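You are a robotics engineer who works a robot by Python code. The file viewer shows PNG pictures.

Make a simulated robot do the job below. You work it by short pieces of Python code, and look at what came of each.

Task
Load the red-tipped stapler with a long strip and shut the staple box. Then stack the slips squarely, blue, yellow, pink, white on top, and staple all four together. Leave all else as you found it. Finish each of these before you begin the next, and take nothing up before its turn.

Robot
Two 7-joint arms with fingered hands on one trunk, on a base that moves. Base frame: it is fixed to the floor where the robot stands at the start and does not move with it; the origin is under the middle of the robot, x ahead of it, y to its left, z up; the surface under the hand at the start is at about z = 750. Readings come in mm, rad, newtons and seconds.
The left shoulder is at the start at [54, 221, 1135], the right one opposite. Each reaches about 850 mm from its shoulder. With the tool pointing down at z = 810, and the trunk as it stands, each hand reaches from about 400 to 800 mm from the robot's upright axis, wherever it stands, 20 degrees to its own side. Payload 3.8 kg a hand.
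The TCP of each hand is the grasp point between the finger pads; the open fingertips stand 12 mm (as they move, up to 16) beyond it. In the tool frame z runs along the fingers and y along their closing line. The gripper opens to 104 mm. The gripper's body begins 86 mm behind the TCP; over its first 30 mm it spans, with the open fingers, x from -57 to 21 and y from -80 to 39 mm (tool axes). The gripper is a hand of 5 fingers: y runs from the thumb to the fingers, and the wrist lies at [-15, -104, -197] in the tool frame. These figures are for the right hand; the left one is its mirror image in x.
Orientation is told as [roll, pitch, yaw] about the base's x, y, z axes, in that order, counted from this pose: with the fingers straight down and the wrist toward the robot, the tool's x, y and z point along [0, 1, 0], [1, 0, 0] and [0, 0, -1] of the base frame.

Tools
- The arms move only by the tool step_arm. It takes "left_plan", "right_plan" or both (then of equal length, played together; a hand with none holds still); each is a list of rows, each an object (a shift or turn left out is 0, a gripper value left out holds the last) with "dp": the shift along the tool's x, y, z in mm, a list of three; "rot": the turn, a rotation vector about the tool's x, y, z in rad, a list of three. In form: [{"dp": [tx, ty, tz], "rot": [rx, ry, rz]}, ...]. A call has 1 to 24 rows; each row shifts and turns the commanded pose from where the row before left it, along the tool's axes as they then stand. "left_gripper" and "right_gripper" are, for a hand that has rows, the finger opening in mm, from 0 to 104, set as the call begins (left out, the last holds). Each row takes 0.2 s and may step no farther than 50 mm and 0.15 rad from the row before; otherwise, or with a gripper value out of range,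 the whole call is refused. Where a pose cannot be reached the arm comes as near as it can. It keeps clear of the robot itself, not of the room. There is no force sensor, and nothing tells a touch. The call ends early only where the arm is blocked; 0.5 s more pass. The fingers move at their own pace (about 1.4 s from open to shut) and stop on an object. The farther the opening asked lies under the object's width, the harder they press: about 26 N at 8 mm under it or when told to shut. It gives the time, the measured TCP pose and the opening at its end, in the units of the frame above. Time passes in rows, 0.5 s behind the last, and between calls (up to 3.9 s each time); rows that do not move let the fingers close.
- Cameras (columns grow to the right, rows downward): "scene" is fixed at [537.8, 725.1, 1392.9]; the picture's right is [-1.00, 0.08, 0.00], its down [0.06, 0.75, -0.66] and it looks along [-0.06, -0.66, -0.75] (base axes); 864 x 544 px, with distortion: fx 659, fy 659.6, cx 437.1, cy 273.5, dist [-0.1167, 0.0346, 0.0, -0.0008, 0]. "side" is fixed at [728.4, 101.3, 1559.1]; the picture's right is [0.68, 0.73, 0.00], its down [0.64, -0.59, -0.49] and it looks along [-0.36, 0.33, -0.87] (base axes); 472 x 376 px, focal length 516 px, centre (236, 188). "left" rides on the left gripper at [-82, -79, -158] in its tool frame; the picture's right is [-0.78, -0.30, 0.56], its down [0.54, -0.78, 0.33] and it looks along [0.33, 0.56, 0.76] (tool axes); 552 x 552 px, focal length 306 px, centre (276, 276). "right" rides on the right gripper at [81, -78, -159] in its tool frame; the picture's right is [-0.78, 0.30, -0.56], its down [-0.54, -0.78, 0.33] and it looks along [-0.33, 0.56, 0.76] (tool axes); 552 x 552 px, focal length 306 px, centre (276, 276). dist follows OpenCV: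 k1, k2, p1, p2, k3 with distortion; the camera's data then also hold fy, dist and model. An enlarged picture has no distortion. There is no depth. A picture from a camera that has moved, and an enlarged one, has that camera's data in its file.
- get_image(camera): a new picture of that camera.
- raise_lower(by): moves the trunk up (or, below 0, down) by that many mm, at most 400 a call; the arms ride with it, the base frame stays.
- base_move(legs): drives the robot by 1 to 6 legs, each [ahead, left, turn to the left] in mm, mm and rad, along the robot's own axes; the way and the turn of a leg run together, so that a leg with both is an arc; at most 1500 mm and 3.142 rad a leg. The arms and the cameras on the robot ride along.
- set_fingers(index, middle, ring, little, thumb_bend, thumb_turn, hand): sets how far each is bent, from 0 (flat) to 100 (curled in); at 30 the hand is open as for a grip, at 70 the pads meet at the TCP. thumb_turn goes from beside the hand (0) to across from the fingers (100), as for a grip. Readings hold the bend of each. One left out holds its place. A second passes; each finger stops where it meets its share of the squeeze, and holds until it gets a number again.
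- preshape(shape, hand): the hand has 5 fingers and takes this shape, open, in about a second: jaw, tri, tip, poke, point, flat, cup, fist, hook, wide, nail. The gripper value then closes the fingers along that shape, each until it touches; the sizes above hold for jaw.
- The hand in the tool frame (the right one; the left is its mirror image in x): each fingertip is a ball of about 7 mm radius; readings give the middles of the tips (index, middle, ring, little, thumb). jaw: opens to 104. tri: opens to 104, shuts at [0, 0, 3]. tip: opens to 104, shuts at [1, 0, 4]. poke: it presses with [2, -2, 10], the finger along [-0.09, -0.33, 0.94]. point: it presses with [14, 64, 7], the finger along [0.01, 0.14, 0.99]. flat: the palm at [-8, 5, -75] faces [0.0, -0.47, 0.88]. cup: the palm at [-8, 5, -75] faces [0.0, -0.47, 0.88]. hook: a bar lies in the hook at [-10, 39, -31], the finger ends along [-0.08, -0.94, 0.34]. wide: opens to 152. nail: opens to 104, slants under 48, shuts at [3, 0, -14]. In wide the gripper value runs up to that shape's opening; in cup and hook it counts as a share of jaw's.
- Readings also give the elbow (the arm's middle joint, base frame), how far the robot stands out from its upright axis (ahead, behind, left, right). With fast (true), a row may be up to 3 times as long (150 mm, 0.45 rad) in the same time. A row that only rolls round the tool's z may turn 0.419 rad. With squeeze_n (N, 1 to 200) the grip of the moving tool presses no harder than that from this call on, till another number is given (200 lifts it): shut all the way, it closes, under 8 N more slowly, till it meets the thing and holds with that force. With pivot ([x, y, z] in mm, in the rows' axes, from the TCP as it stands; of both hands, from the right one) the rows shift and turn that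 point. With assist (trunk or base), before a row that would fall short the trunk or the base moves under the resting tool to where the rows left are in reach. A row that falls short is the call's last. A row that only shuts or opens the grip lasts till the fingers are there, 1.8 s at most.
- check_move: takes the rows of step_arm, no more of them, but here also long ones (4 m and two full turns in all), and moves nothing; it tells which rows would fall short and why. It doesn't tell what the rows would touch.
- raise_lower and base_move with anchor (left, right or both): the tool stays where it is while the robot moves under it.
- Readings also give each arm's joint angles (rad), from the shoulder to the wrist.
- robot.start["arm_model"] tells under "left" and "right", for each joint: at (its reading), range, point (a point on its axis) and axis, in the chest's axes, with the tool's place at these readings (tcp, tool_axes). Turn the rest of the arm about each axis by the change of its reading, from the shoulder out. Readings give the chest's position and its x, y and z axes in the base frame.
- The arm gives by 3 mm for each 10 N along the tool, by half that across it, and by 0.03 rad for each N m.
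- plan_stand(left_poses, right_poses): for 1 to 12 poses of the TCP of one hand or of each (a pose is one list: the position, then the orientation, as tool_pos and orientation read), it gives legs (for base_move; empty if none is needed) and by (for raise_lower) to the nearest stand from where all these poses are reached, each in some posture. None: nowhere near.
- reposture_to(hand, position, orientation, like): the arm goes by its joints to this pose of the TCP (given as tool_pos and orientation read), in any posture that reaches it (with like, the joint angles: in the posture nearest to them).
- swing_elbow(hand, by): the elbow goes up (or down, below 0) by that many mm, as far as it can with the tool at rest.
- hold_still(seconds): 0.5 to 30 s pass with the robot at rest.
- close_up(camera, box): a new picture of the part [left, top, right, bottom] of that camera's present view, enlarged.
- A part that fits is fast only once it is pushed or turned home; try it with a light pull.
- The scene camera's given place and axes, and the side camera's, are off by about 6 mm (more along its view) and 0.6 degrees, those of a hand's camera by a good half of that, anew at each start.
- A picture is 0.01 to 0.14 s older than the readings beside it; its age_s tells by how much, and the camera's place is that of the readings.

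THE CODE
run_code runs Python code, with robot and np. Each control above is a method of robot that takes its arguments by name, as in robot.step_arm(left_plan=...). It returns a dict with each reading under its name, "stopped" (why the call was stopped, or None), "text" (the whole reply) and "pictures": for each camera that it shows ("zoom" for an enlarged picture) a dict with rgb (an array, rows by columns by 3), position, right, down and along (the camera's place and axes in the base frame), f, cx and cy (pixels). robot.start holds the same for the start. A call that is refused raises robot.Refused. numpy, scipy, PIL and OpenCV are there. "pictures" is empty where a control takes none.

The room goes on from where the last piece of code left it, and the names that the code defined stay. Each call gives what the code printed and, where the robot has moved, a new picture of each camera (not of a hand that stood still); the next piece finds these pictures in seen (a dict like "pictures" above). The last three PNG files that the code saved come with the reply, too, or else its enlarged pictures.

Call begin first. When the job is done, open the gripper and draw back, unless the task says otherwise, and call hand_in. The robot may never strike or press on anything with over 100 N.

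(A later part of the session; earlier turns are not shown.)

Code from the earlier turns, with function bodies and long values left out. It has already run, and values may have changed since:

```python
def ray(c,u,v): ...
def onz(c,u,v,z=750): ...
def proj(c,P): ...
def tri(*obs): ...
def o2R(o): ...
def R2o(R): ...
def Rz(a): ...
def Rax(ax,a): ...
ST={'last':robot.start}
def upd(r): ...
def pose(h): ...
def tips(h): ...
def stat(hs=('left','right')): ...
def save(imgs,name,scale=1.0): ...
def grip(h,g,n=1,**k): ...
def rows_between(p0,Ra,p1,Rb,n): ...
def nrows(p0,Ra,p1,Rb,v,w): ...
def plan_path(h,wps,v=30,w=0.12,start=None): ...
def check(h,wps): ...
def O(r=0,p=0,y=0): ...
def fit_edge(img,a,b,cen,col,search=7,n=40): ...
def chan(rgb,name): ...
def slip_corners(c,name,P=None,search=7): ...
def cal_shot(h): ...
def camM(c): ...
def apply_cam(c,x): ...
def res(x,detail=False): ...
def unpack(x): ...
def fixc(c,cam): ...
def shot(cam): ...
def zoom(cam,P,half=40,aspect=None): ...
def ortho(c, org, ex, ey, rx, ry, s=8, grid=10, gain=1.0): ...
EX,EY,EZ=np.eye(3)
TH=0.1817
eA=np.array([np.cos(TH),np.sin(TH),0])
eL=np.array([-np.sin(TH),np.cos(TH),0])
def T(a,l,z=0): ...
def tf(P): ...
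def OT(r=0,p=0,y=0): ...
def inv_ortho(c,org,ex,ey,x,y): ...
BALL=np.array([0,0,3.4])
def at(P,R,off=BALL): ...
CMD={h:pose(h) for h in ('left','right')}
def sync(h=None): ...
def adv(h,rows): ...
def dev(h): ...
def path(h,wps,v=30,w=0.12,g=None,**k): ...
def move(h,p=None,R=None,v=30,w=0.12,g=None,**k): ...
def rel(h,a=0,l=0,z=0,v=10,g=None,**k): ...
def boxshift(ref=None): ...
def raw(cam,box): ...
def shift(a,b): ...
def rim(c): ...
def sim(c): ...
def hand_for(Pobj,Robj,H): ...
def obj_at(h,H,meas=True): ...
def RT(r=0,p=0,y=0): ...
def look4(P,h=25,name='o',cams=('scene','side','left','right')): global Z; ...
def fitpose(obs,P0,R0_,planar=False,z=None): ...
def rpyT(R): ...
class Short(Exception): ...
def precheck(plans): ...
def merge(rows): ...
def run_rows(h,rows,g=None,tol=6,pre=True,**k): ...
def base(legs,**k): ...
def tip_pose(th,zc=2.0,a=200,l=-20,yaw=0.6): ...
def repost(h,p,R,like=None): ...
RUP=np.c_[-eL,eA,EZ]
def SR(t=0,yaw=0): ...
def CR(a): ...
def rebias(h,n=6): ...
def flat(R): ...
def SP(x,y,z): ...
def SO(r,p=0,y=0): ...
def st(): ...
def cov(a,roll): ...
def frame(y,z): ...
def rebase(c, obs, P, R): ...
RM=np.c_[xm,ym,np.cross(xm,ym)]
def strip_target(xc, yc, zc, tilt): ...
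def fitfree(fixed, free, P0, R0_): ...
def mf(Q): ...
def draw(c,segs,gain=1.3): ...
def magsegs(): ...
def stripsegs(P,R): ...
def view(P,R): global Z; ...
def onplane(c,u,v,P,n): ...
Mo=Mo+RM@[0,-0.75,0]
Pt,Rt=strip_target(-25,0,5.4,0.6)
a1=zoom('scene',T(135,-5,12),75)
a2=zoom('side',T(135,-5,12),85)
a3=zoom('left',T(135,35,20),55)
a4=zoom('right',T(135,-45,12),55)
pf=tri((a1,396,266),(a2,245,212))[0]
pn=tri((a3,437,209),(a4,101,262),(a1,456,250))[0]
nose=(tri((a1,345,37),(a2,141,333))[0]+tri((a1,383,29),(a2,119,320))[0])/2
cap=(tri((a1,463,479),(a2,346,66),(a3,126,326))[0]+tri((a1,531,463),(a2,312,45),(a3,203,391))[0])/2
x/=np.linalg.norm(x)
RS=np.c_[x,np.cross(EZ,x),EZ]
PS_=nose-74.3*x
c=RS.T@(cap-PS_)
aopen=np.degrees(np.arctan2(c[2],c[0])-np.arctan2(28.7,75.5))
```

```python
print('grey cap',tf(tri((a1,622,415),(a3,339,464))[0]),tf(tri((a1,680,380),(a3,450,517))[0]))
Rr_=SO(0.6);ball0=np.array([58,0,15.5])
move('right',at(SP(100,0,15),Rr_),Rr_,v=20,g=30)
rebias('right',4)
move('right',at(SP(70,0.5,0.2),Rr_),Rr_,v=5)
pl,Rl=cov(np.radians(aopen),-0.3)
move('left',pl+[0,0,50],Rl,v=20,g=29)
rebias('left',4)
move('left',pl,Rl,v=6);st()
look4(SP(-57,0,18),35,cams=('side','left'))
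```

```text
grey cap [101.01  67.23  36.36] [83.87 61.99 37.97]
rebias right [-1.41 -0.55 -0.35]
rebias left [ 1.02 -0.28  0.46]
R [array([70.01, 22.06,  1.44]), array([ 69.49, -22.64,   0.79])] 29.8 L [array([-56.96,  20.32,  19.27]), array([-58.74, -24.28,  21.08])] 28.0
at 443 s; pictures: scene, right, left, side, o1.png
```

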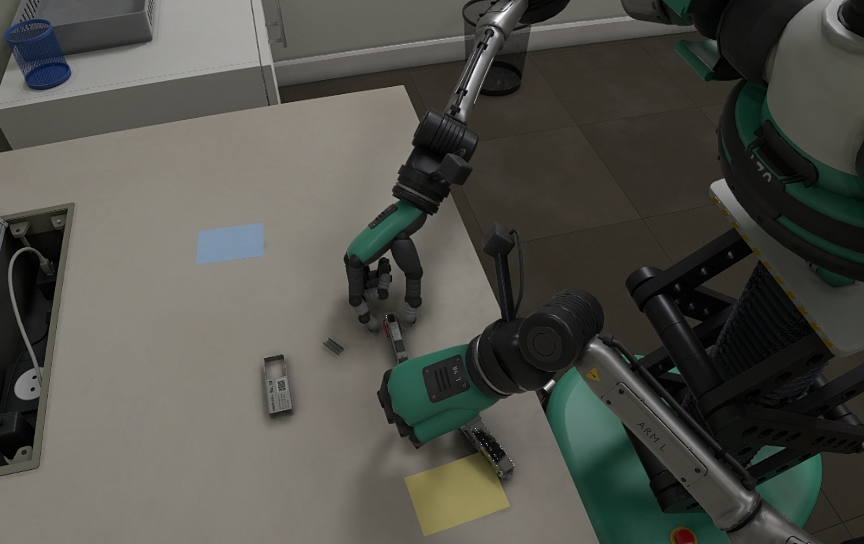

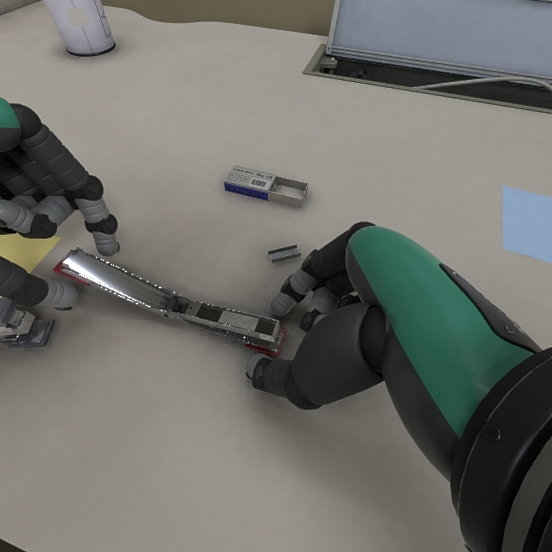

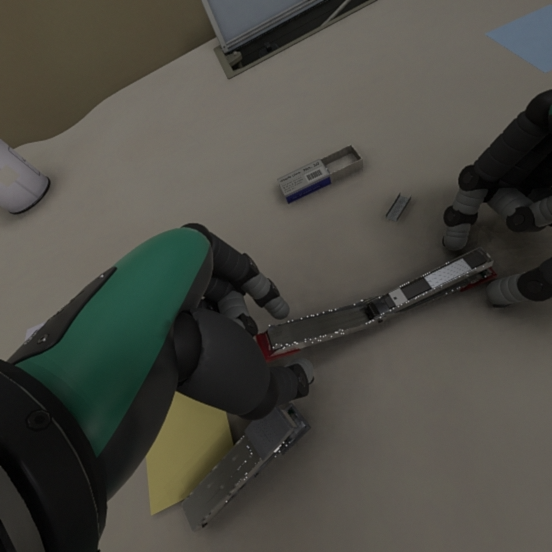

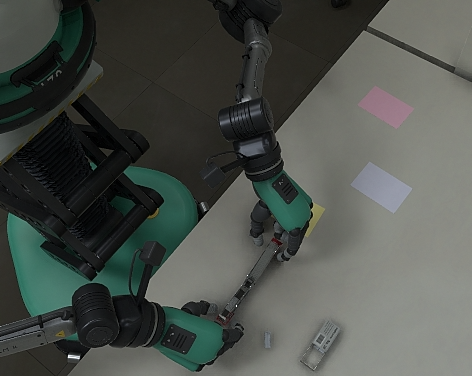

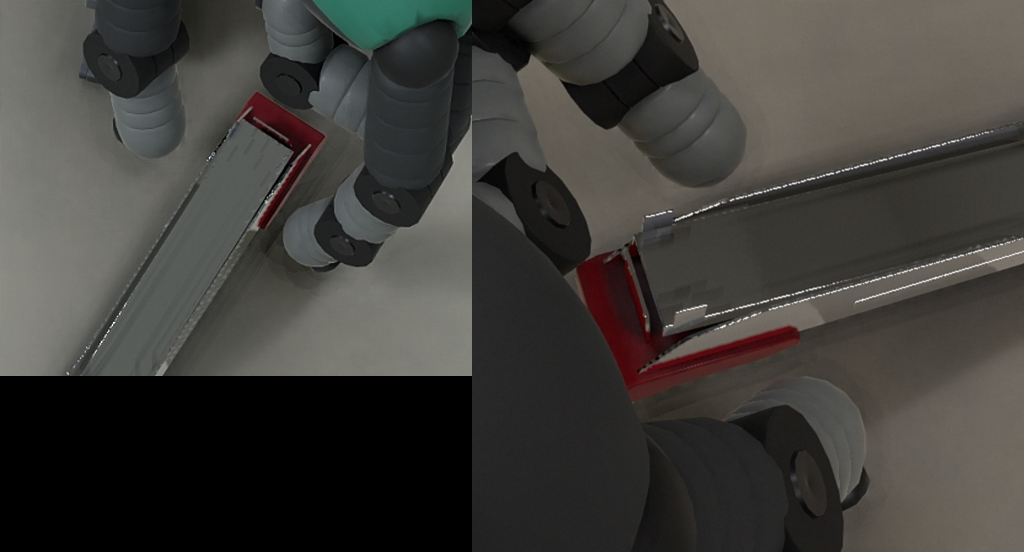

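```python
move('left',CMD['left'][0]+RS@[0,1.3,-2.3],v=2)
grip('right',0,squeeze_n=5);grip('right',0,n=2,squeeze_n=10);st()
grip('left',0,squeeze_n=5);grip('left',0,n=2,squeeze_n=14);st()
bl=RS.T@(CMD['left'][0]+CMD['left'][1]@BALL-PS_);ball0=CR(-np.radians(aopen))@bl;print(ball0)
path('left',[cov(np.radians(a),-0.3-0.15*min(1,(aopen-a)/60)) for a in np.arange(aopen-4,59,-4)],v=5,tol=8);st();print(dev('left'),dev('right'))
look4(SP(45,0,25),50,name='a',cams=('side','right'))
path('left',[cov(np.radians(a),-0.45) for a in np.arange(56,19,-3)],v=4,tol=8);st();print(dev('left'),dev('right'))
look4(SP(55,0,20),40,name='b',cams=('side','right'))
```

```text
R [array([68.65,  8.98,  1.33]), array([ 69.93, -11.91,   2.12])] 4.0 L [array([-56.1 ,  21.07,  15.97]), array([-57.88, -23.53,  17.78])] 28.0
R [array([69.28,  8.97,  0.33]), array([ 70.35, -11.73,   1.11])] 3.4 L [array([-52.29,  11.9 ,  17.97]), array([-56.93, -13.94,  17.6 ])] 11.5
[56.75  1.3  17.43]
R [array([68.99,  9.03,  0.23]), array([ 68.95, -11.98,   1.16])] 3.8 L [array([15.76, 11.25, 55.99]), array([ 15.24, -14.34,  57.68])] 10.3
(array([-0.83, -0.23, -1.01]), array([0.89, 8.01, 3.41])) (array([-0.35, -0.88,  0.69]), array([ 5.03, -1.92,  6.41]))
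R [array([68.99,  9.03,  0.13]), array([ 70.76, -12.17,   1.75])] 4.7 L [array([48.64, 12.65, 35.29]), array([ 47.08, -11.95,  36.36])] 8.9
(array([0.56, 0.07, 0.15]), array([0.89, 8.01, 3.41])) (array([-0.35, -0.88,  0.59]), array([ 5.03, -1.92,  6.41]))
at 456 s; pictures: scene, right, left, side, a1.png, b1.png
```

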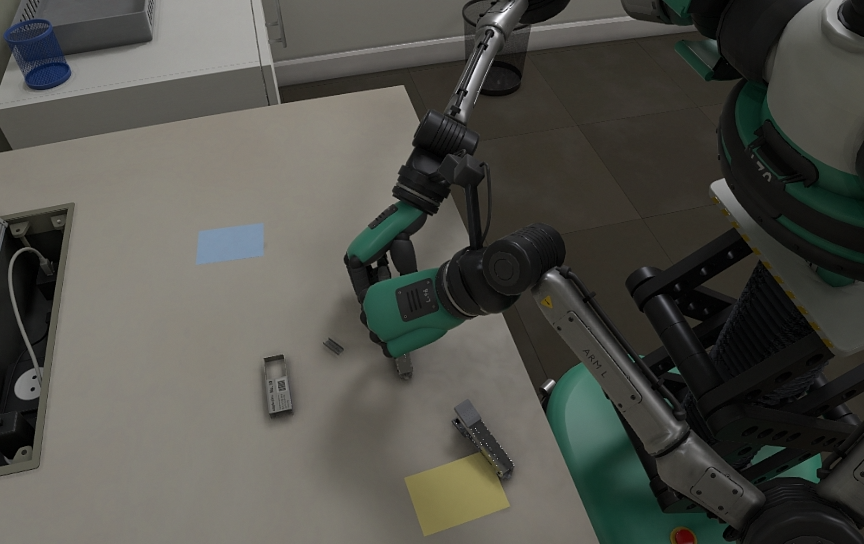

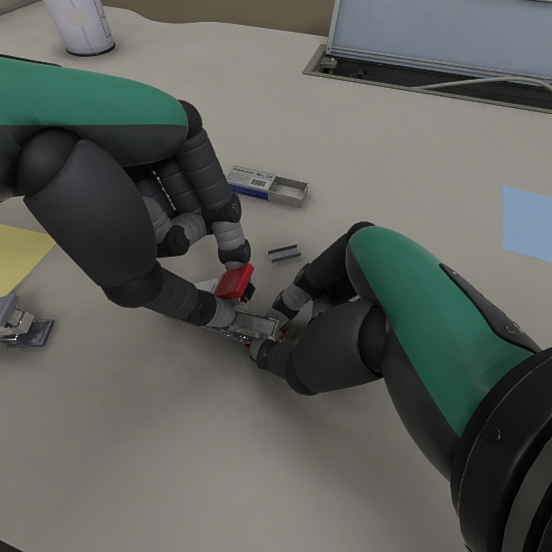

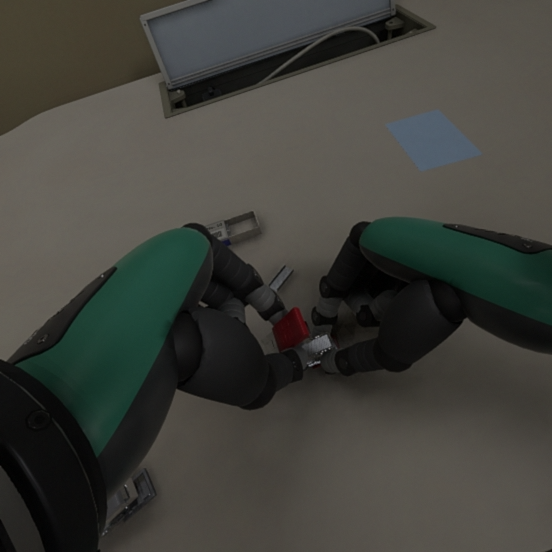

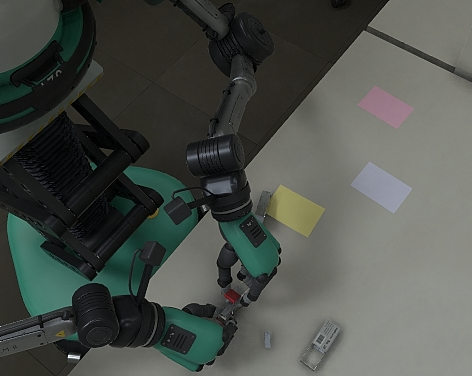

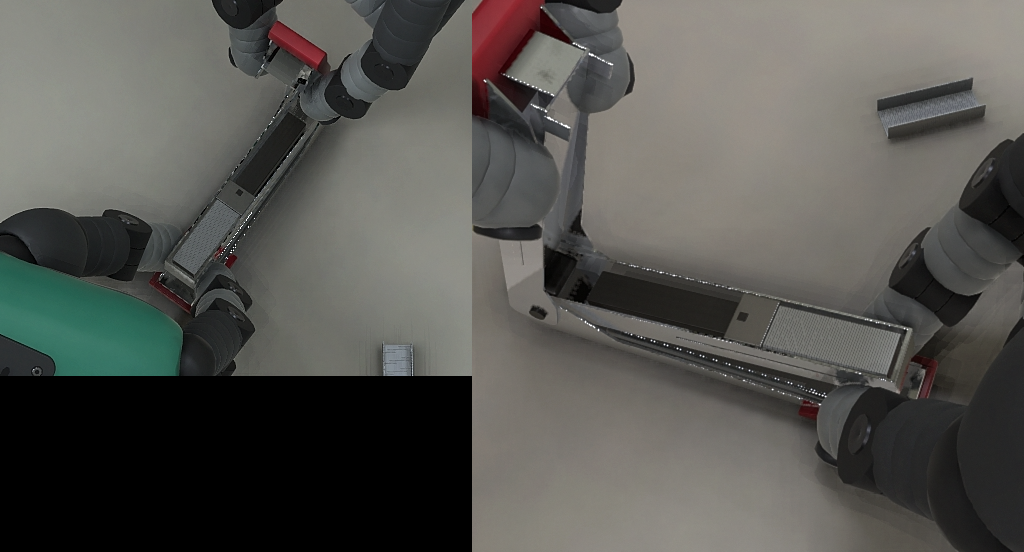

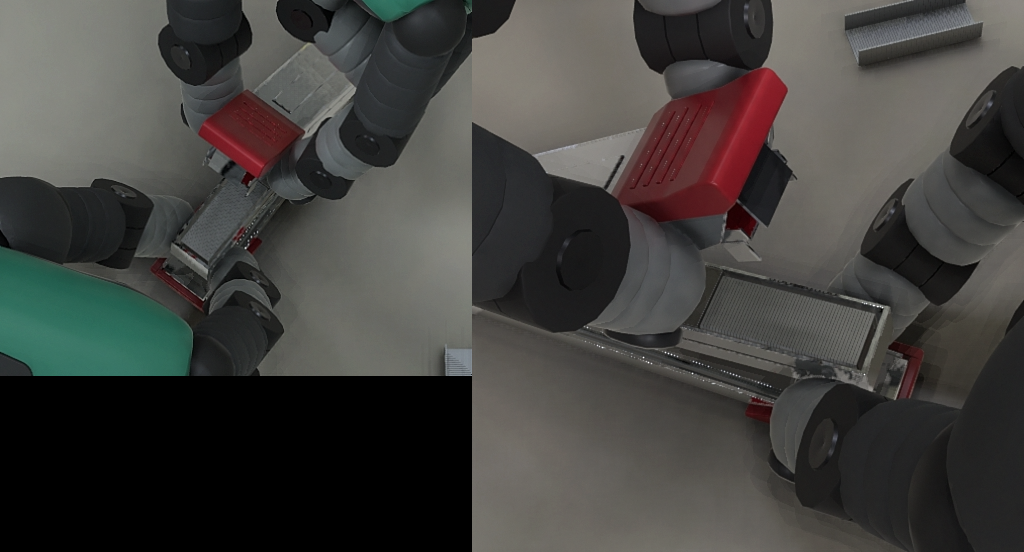

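```python
grip('left',0,n=2,squeeze_n=24);grip('right',0,n=2,squeeze_n=20)
path('left',[cov(np.radians(a),-0.45) for a in np.arange(17,3,-2)],v=3,tol=8);st();print(dev('left'),dev('right'))
ims=[zoom('right',SP(66,0,15),28)['rgb']*1.3]
path('left',[cov(np.radians(a),-0.45) for a in np.arange(3,-1.1,-1)],v=3,tol=10);st();print(dev('left'),dev('right'))
ims.append(zoom('right',SP(66,0,15),28)['rgb']*1.3);save([np.clip(i,0,255) for i in ims],'o1.png')
```

```text
R [array([68.92,  9.36,  0.33]), array([ 69.28, -10.54,   0.98])] 4.1 L [array([56.47,  2.83, 24.86]), array([53.73, -4.58, 24.92])] 2.8
(array([ 0.03, -0.23,  0.53]), array([0.89, 8.01, 3.41])) (array([ 0.17, -0.26,  0.19]), array([ 5.03, -1.92,  6.41]))
R [array([67.58,  9.17,  1.17]), array([ 69.12, -10.82,   0.88])] 4.1 L [array([59.49,  4.  , 19.17]), array([56.49, -4.  , 20.23])] 0.3
(array([ 0.62, -0.96,  1.7 ]), array([1.88, 9.03, 3.4 ])) (array([-0.1 , -0.11,  0.09]), array([ 5.03, -1.92,  6.41]))
at 461 s; pictures: scene, left, side, o1.png
```

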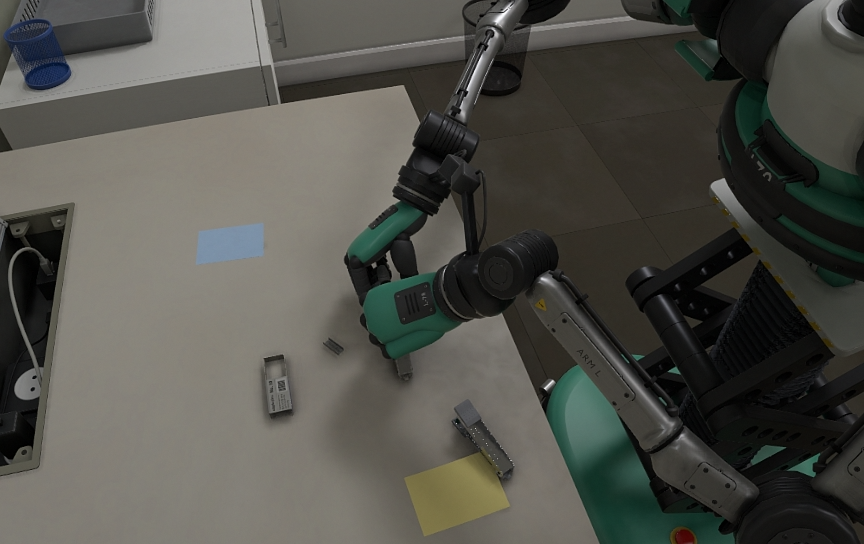

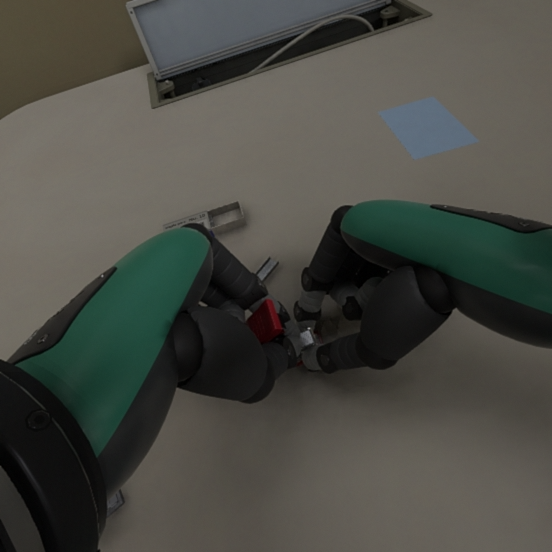

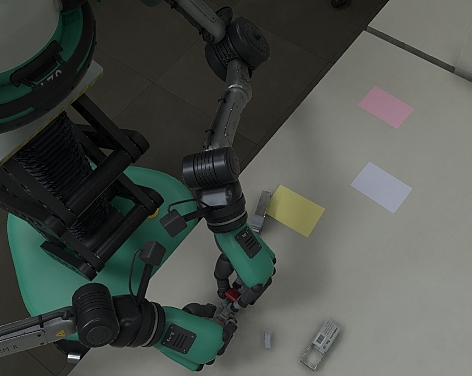

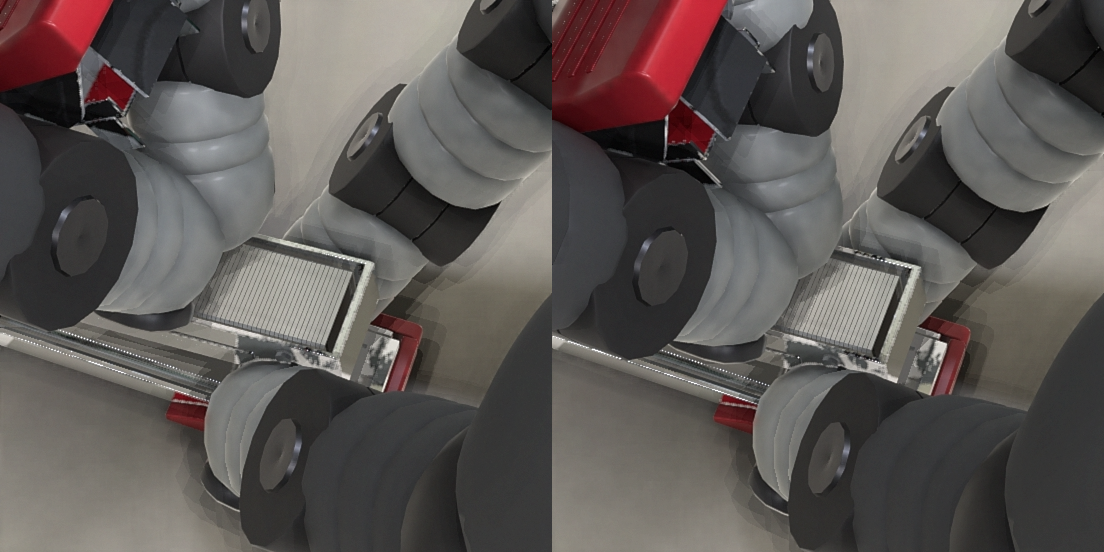

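```python
move('left',CMD['left'][0]+[0,0,4],v=2)
grip('left',36,n=2)
move('left',at(SP(58,1,55),SO(-0.45)),SO(-0.45),v=8)
look4(SP(62,0,15),32,cams=('side','left','right'))
```

```text
at 465 s; pictures: scene, left, side, o1.png, o2.png
```

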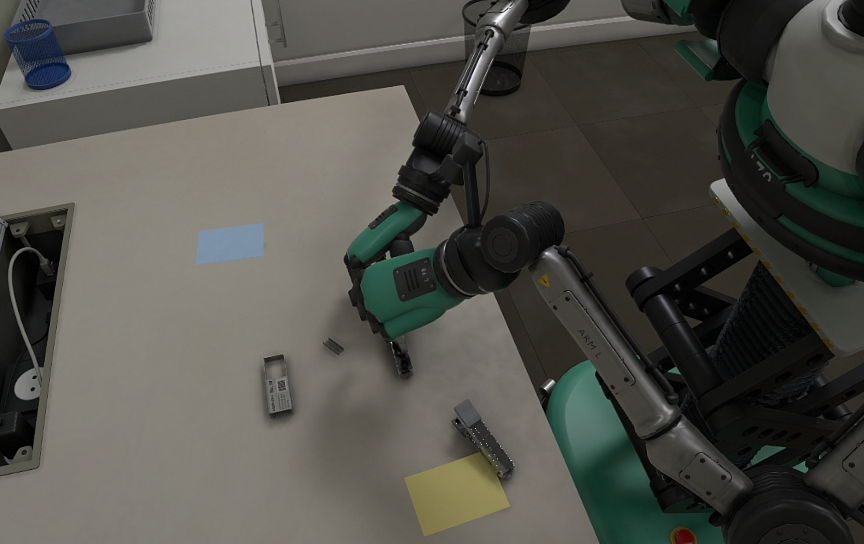

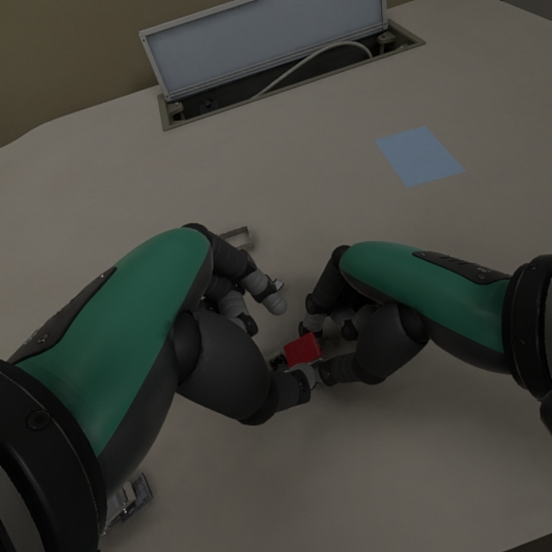

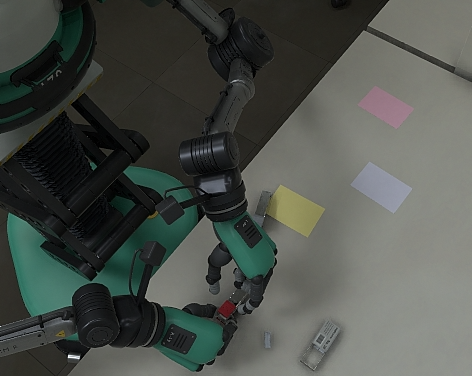

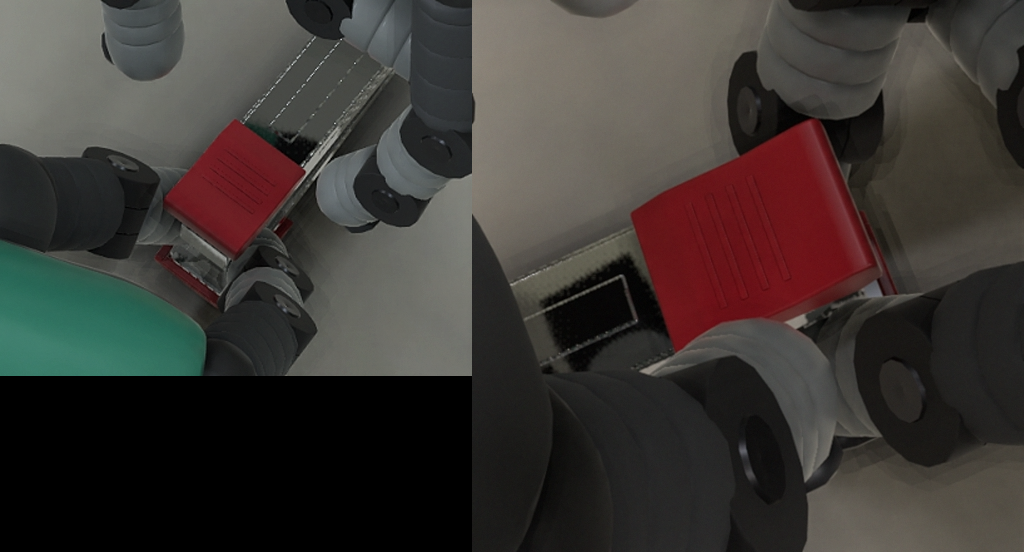

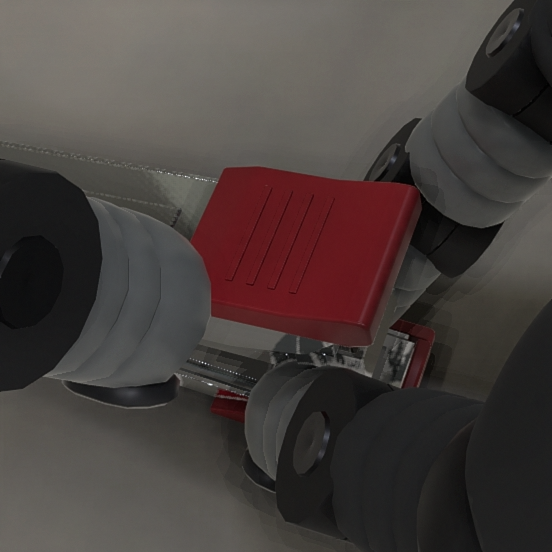

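```python
D,Lc,Rc=Z['side'],Z['left'],Z['right']
for o in ([(D,165,197),(Lc,405,264),(Rc,363,325)],[(D,231,254),(Lc,343,117),(Rc,418,185)]):
    q,e=tri(*o);print(RS.T@(q-PS_),e)
Dref=D;Rref=Rc
grip('left',0,n=2,squeeze_n=5)
Rl=SO(-0.4)
# cap top at x=64 is about z=24.6 when latched; nails reach 8 below the ball centres
move('left',at(SP(63,0.5,40),Rl),Rl,v=5)
ims=[]
for z in (34,32,30,28.5):
    move('left',at(SP(63,0.5,z),Rl),Rl,v=1,tol=10);print(z,dev('left')[0],dev('right')[0],ST['last']['right_finger_gap'])
    ims.append(np.clip(zoom('right',SP(66,0,15),28)['rgb']*1.3,0,255))
save(ims,'o1.png',0.7)
```

```text
[75.13 -8.33 28.52] [0.47 0.43 0.54]
[75.77  9.66 28.53] [0.48 0.82 0.36]
34 [0.07 0.42 0.27] [ 0.14 -0.46  0.09] 4.2
32 [0.39 1.07 0.57] [ 0.04 -0.44  0.09] 4.2
30 [-0.75  0.97  2.57] [-0.04 -0.32  0.19] 4.3
left off by [-1.07  0.32  3.37] [-2.01  0.98  0.41]
28.5 [-1.07  0.32  3.37] [-0.14 -0.31  0.19] 4.3
at 473 s; pictures: scene, left, side, o1.png
```

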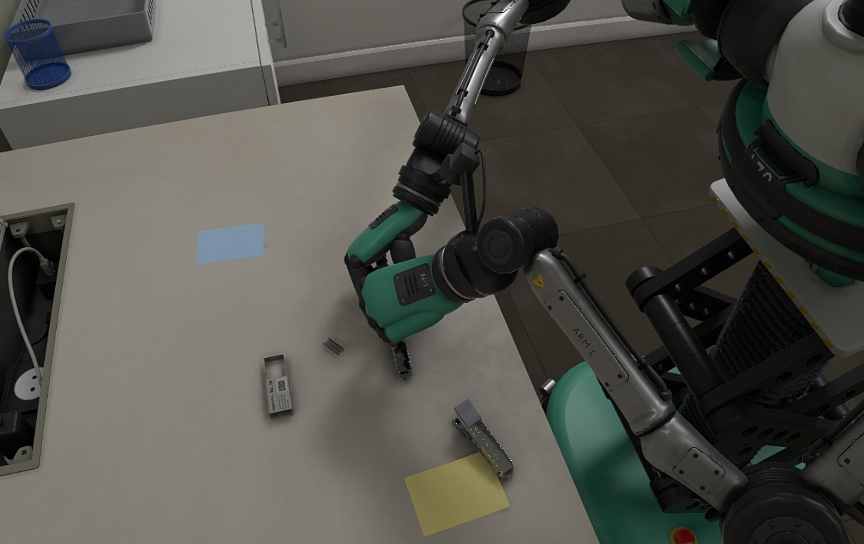

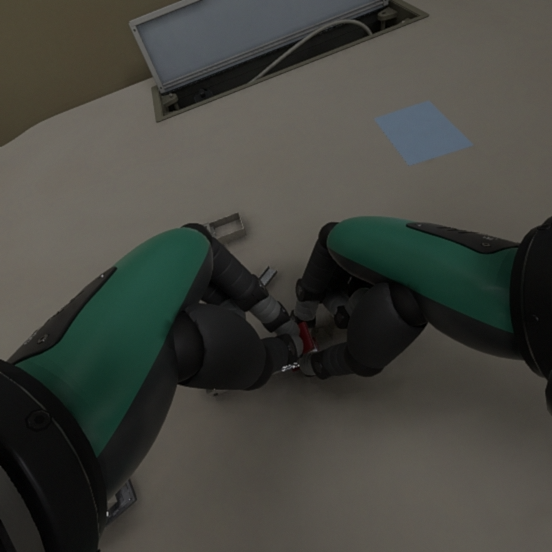

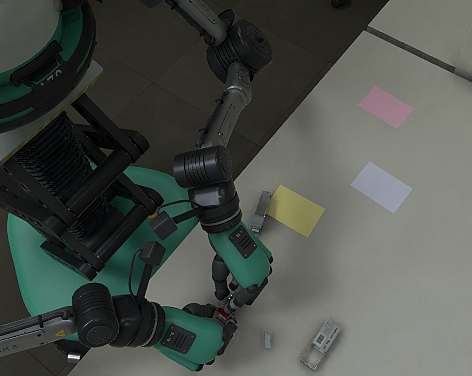

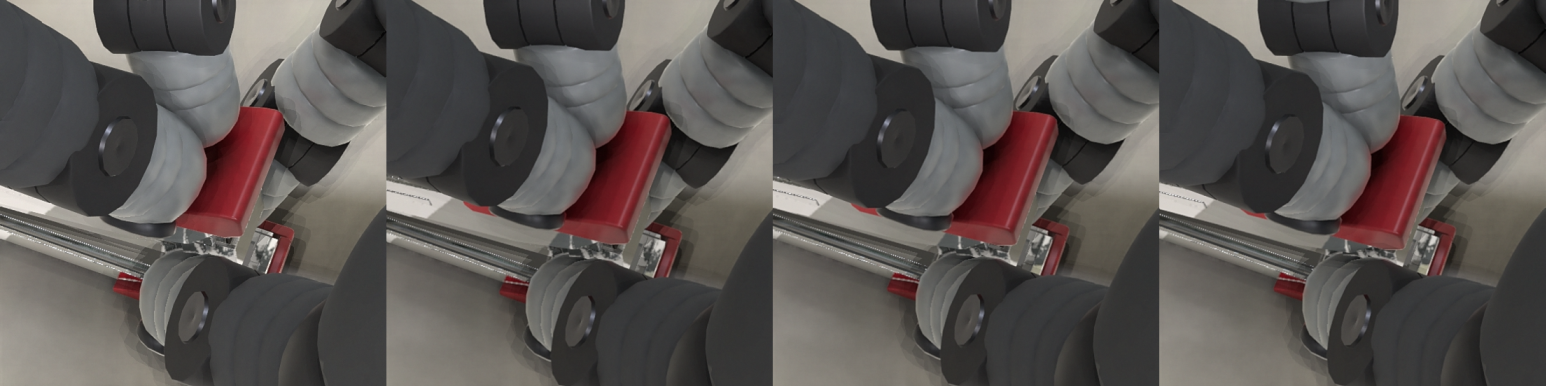

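```python
move('left',at(SP(60,0.5,45),Rl),Rl,v=4)
grip('right',32)
move('right',at(SP(76,0.5,4),Rr_),Rr_,v=3);move('right',at(SP(125,0,25),Rr_),Rr_,v=10)
grip('left',32)
move('left',at(SP(45,1.2,13.8),Rl),Rl,v=5)
grip('left',0,squeeze_n=5);grip('left',0,n=2,squeeze_n=10);st()
z0=zoom('right',SP(55,0,10),35)
rel('left',z=9,v=2)
z1=zoom('right',SP(55,0,10),35)
save([np.clip(z0['rgb']*1.3,0,255),np.clip(z1['rgb']*1.3,0,255)],'o1.png')
```

```text
R [array([125.24,  25.65,  25.46]), array([125.87, -22.64,  26.45])] 31.6 L [array([46.13, 12.41, 14.6 ]), array([ 43.06, -12.  ,  15.68])] 11.0
at 485 s; pictures: scene, right, left, side, o1.png
```

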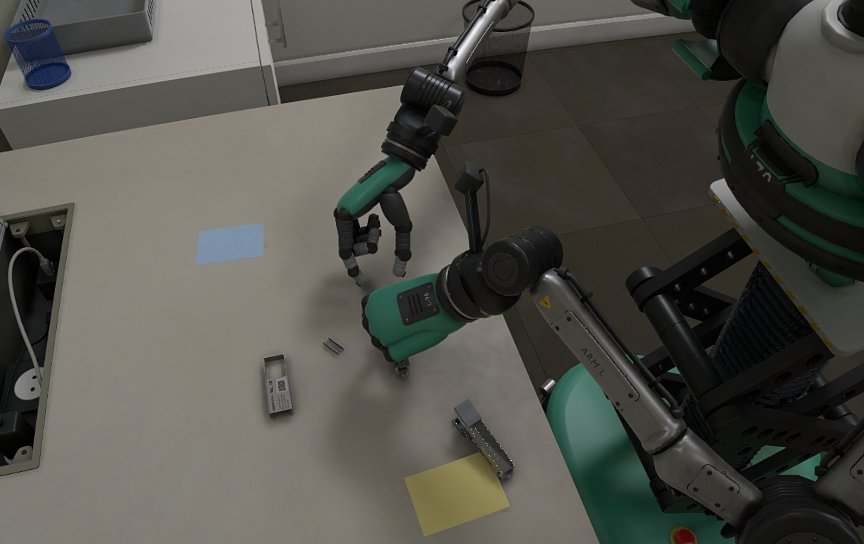

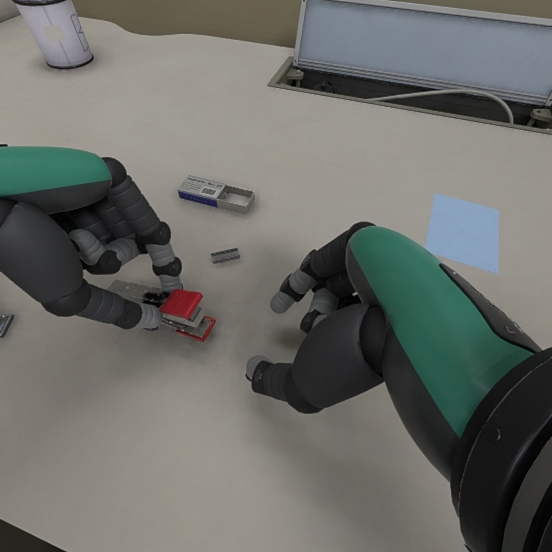

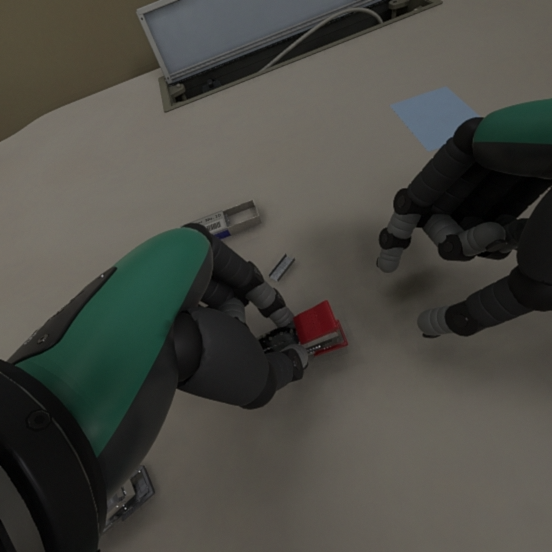

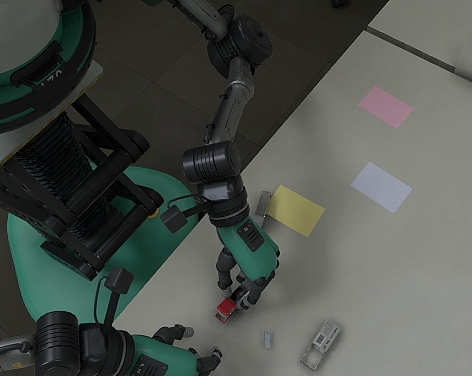

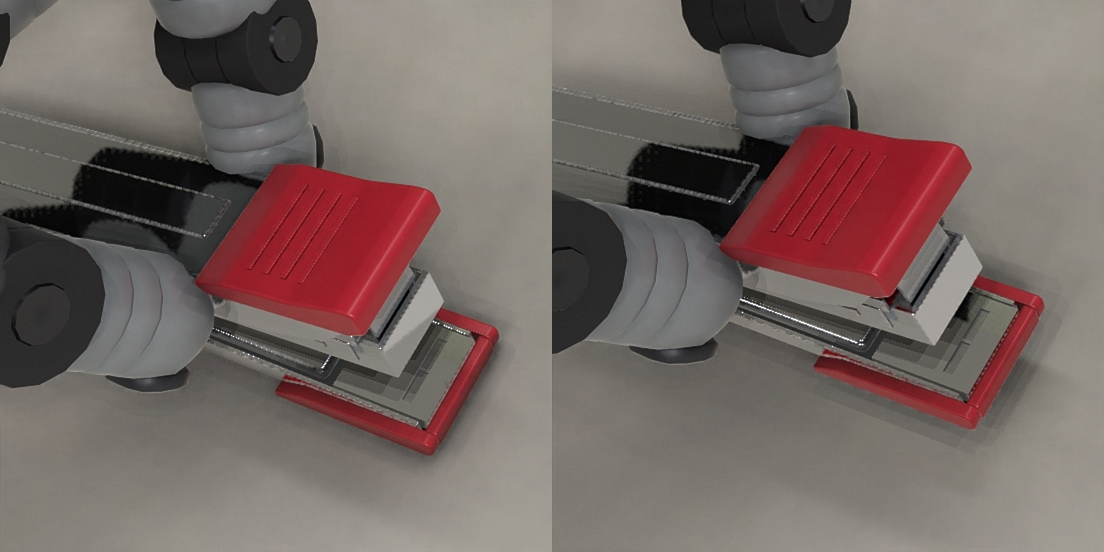

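```python
rel('left',z=-9.3,v=2)
grip('left',32)
rel('left',z=50,v=10)
move('left',T(200,150,130),OT(-0.3,0,-0.5),v=25)
move('right',T(200,-190,100),OT(0.4,0,0.1),v=25)
a1=zoom('scene',T(213,-68,2),18);a2=zoom('side',T(213,-68,2),22)
b1=zoom('scene',T(280,-28,8),40);b2=zoom('side',T(280,-28,8),45)
save([ortho(a1,T(0,0,0.2),eA,eL,(190,235),(-90,-45),s=10,grid=5,gain=1.5),ortho(a2,T(0,0,0.2),eA,eL,(190,235),(-90,-45),s=10,grid=5,gain=1.3)],'o1.png')
save([ortho(b1,T(0,0,11),eA,eL,(255,305),(-75,20),s=6,grid=10,gain=1.5),ortho(b2,T(0,0,11),eA,eL,(255,305),(-75,20),s=6,grid=10,gain=1.3)],'o2.png')
```

```text
at 493 s; pictures: scene, right, left, side, o1.png, o2.png
```

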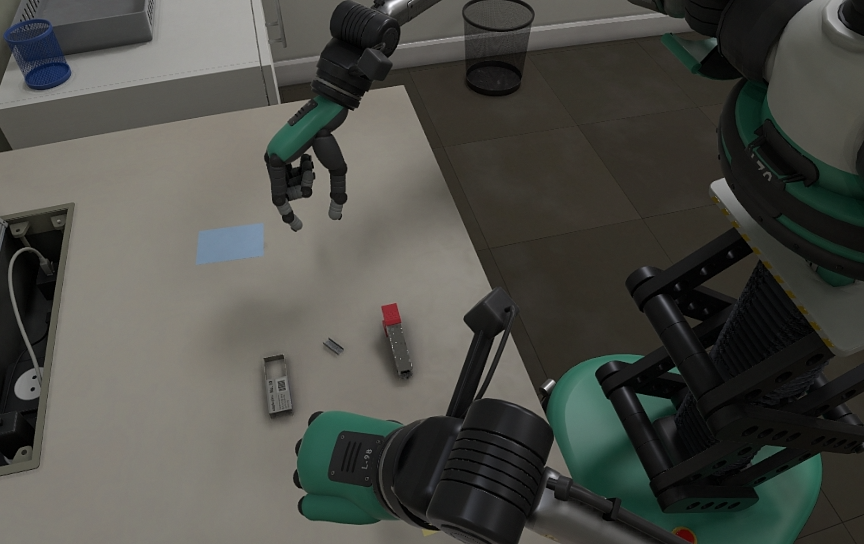

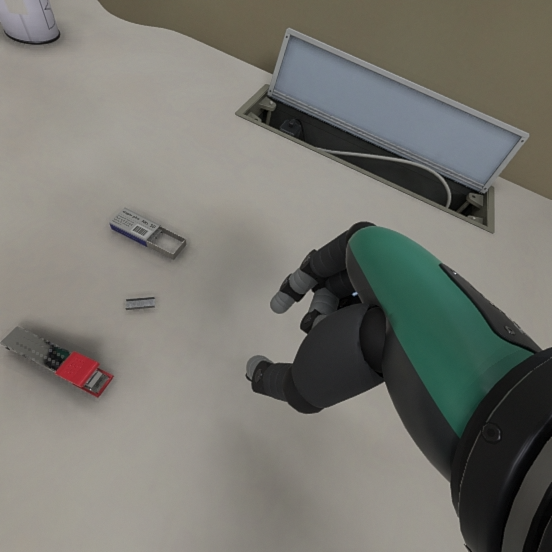

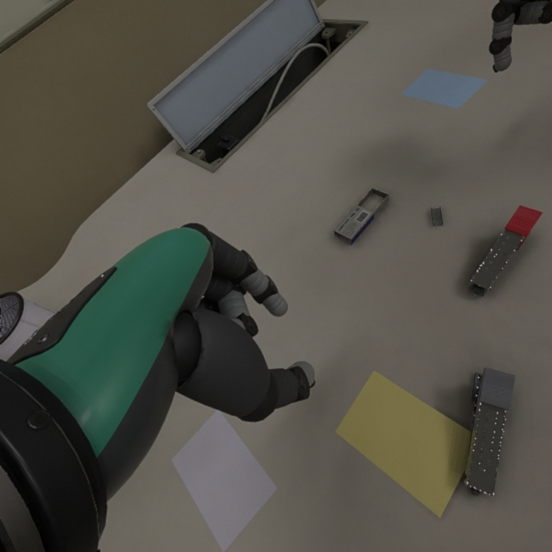

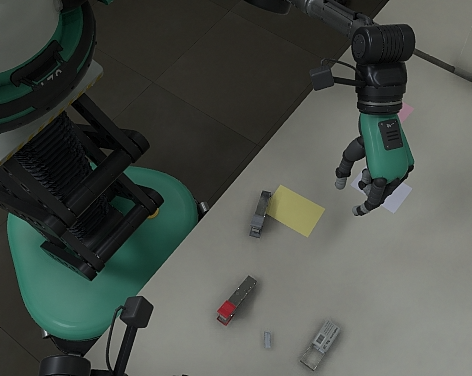

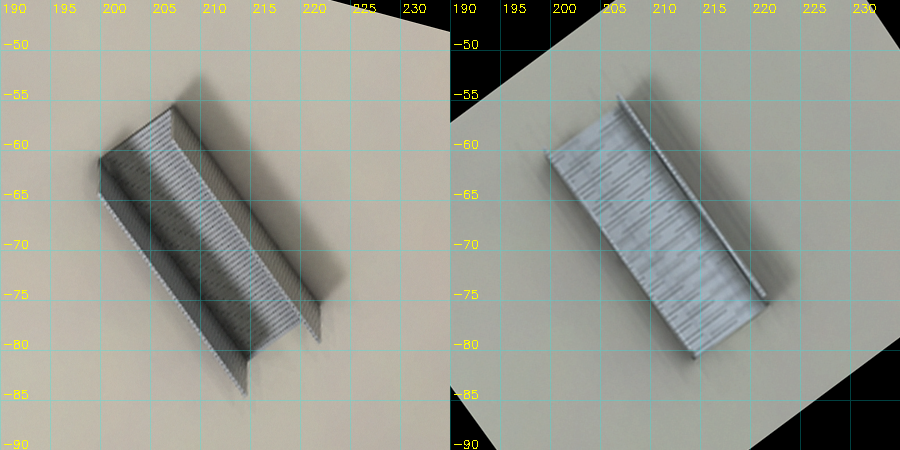

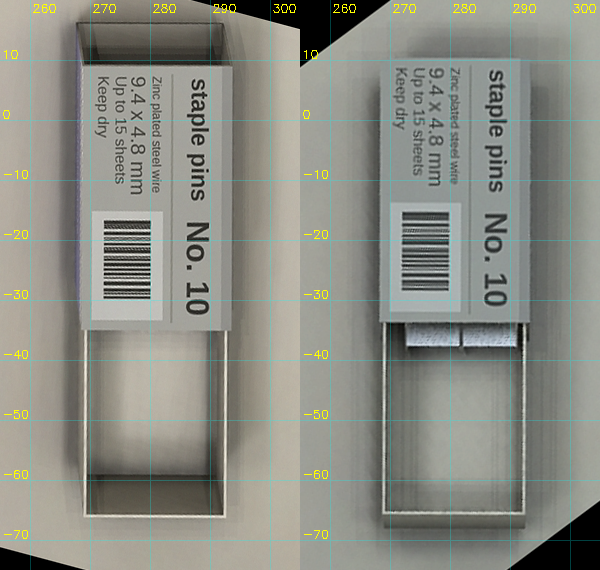

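```python
stat()
import inspect
look4(T(245,-50,3),70,'o1',cams=('scene','side'))
```

```text
left [569.3, 478.7, 878.4] [-0.301, 0.002, -0.316] gap 33.2 tip [57.0, 93.0, 95.0, 96.0, 58.0, 100.0] q [1.089, 0.761, -0.614, 1.702, 1.274, -1.319, 0.208] elb [199.9, 672.7, 943.0]
right [631.4, 143.9, 848.5] [0.409, 0.002, 0.291] gap 31.6 tip [56.0, 93.0, 95.0, 96.0, 57.0, 100.0] q [1.503, 1.15, -1.333, 1.84, 1.36, -0.819, 0.742] elb [322.6, -201.9, 1033.2]
base [18.8, 222.4, 0.181] chest [56.5, 231.6, 1076.8] t 493.4
at 493 s; pictures: o11.png
```

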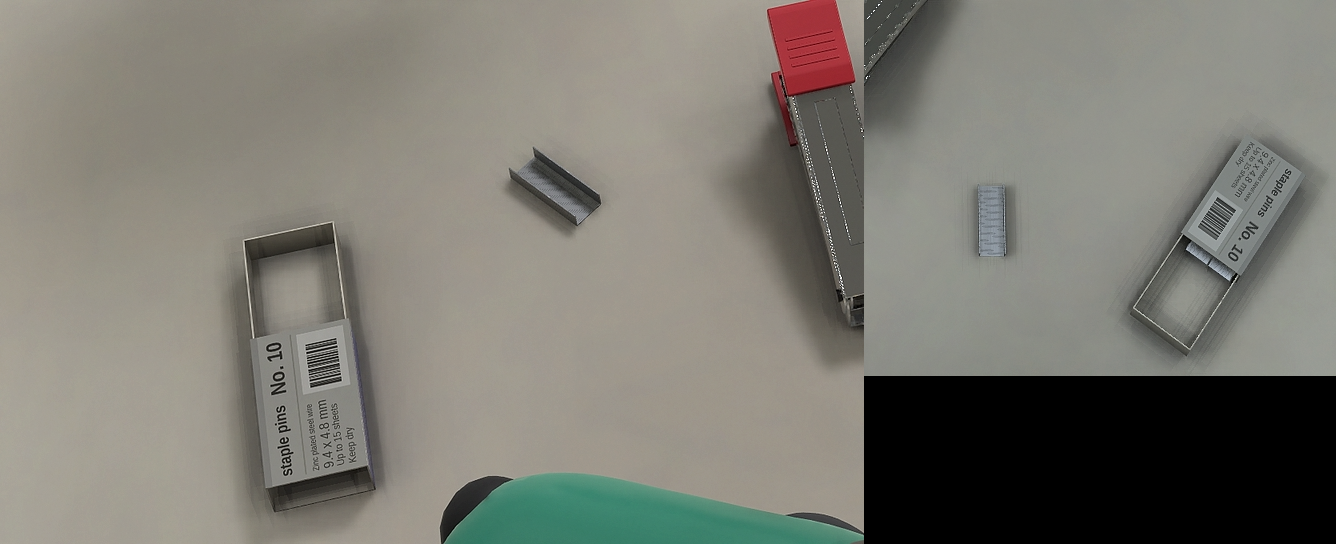

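```python
c1=zoom('scene',T(245,-55,3),40); c2=zoom('side',T(245,-55,3),55,1.0)
ims=[ortho(c,T(0,0,z),-eL,eA,(25,90),(190,300),s=6,gain=1.25) for c,z in ((c1,0),(c2,0),(c2,5.2))]
save(ims,'a.png')
upd(robot.preshape(shape='nail',hand='right'))
grip('right',20,3)
print(check('right',[(T(211,-68,60),OT(0,0,0.63)),(T(211,-68,-6),OT(0,0,0.63)),(T(281,-52,30),OT(0,0,0))]))
stat(); print(tips('right'))
```

```text
every row is in reach
right fingertips at the last pose, as now bent (base frame): [[702.0, 301.0, 795.0], [685.0, 286.0, 828.0], [683.0, 269.0, 836.0], [685.0, 258.0, 843.0], [668.0, 295.0, 796.0]]
left [569.2, 478.7, 878.6] [-0.301, 0.002, -0.316] gap 33.2 tip [57.0, 93.0, 95.0, 96.0, 58.0, 100.0] q [1.089, 0.761, -0.614, 1.702, 1.274, -1.319, 0.208] elb [199.9, 672.7, 943.0]
right [631.2, 143.9, 848.5] [0.409, -0.001, 0.29] gap 20.5 nail [72.0, 93.0, 95.0, 97.0, 50.0, 100.0] q [1.503, 1.15, -1.335, 1.841, 1.356, -0.817, 0.747] elb [322.6, -201.9, 1033.2]
base [18.8, 222.4, 0.181] chest [56.4, 231.6, 1076.8] t 496.8
[[648.72 146.36 862.19]
 [636.01 118.19 887.9 ]
 [636.7   99.44 889.07]
 [640.54  85.16 890.73]
 [615.13 135.46 863.32]]
at 497 s; pictures: scene, right, side, a.png
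```

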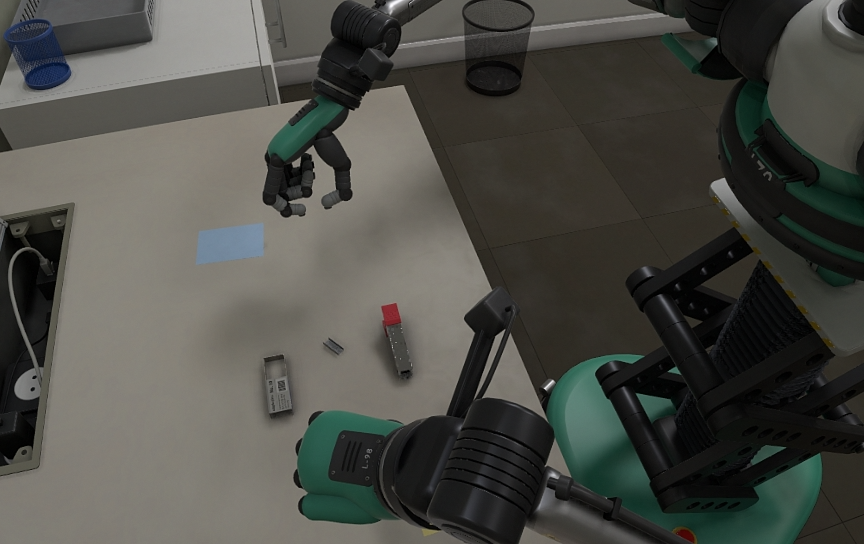

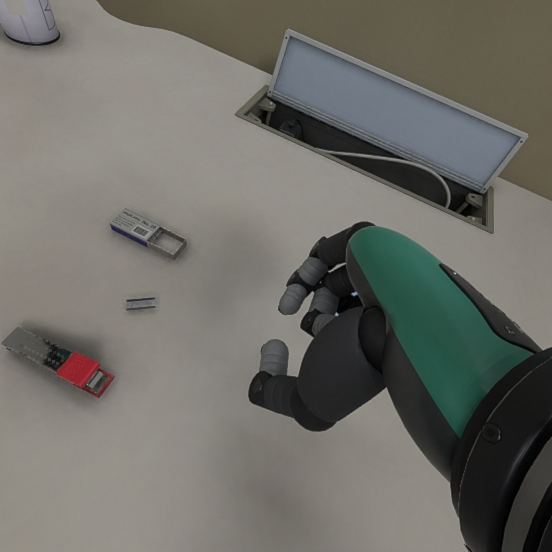

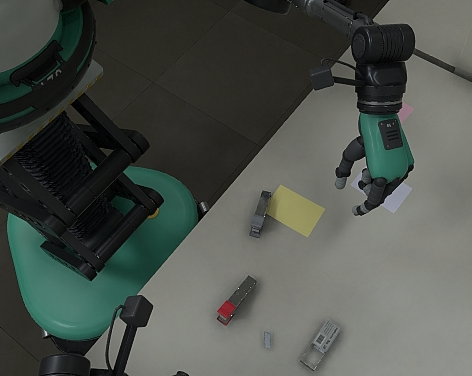

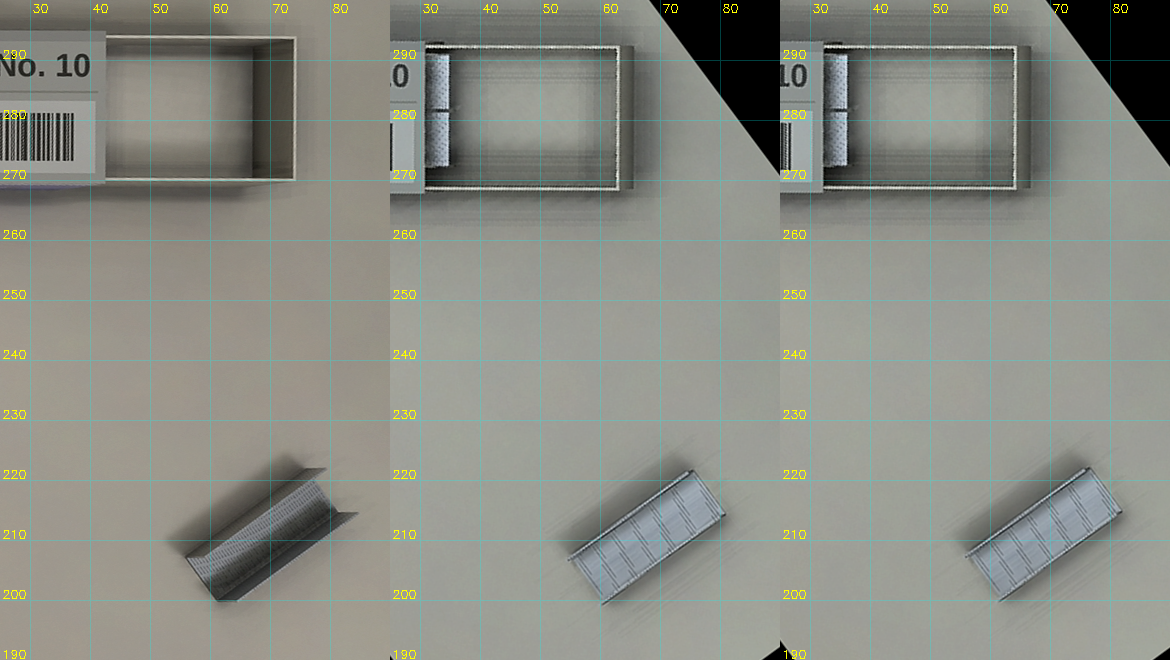

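```python
NR=np.array([1.5,0,-14.3])
p,R=pose('right');t=np.array(tips('right'));print((t-p)@R)
Pst=T(210.9,-68.7,0);Rg=OT(0,0,0.625)
sync('right')
path('right',[(at(Pst+[0,0,70],Rg,NR),Rg),(at(Pst+[0,0,20],Rg,NR),Rg)],v=25,w=0.1)
rebias('right')
move('right',at(Pst+[0,0,12],Rg,NR),Rg,v=4)
t=np.array(tips('right'));print(tf(t[0]),tf(t[4]),tf((t[0]+t[4])/2))
look4(Pst+[0,0,5],30,'o',cams=('scene','right'))
```

```text
[[  3.   17.5 -13.6]
 [ -8.2  -2.7 -46.5]
 [-24.4  -7.4 -54.8]
 [-37.3  -7.8 -62.2]
 [  2.7 -17.8 -15. ]]
rebias right [0.91 0.11 0.77]
[224.69 -56.63  11.06] [196.17 -77.46  12.32] [210.43 -67.05  11.69]
at 504 s; pictures: scene, right, side, o1.png
```

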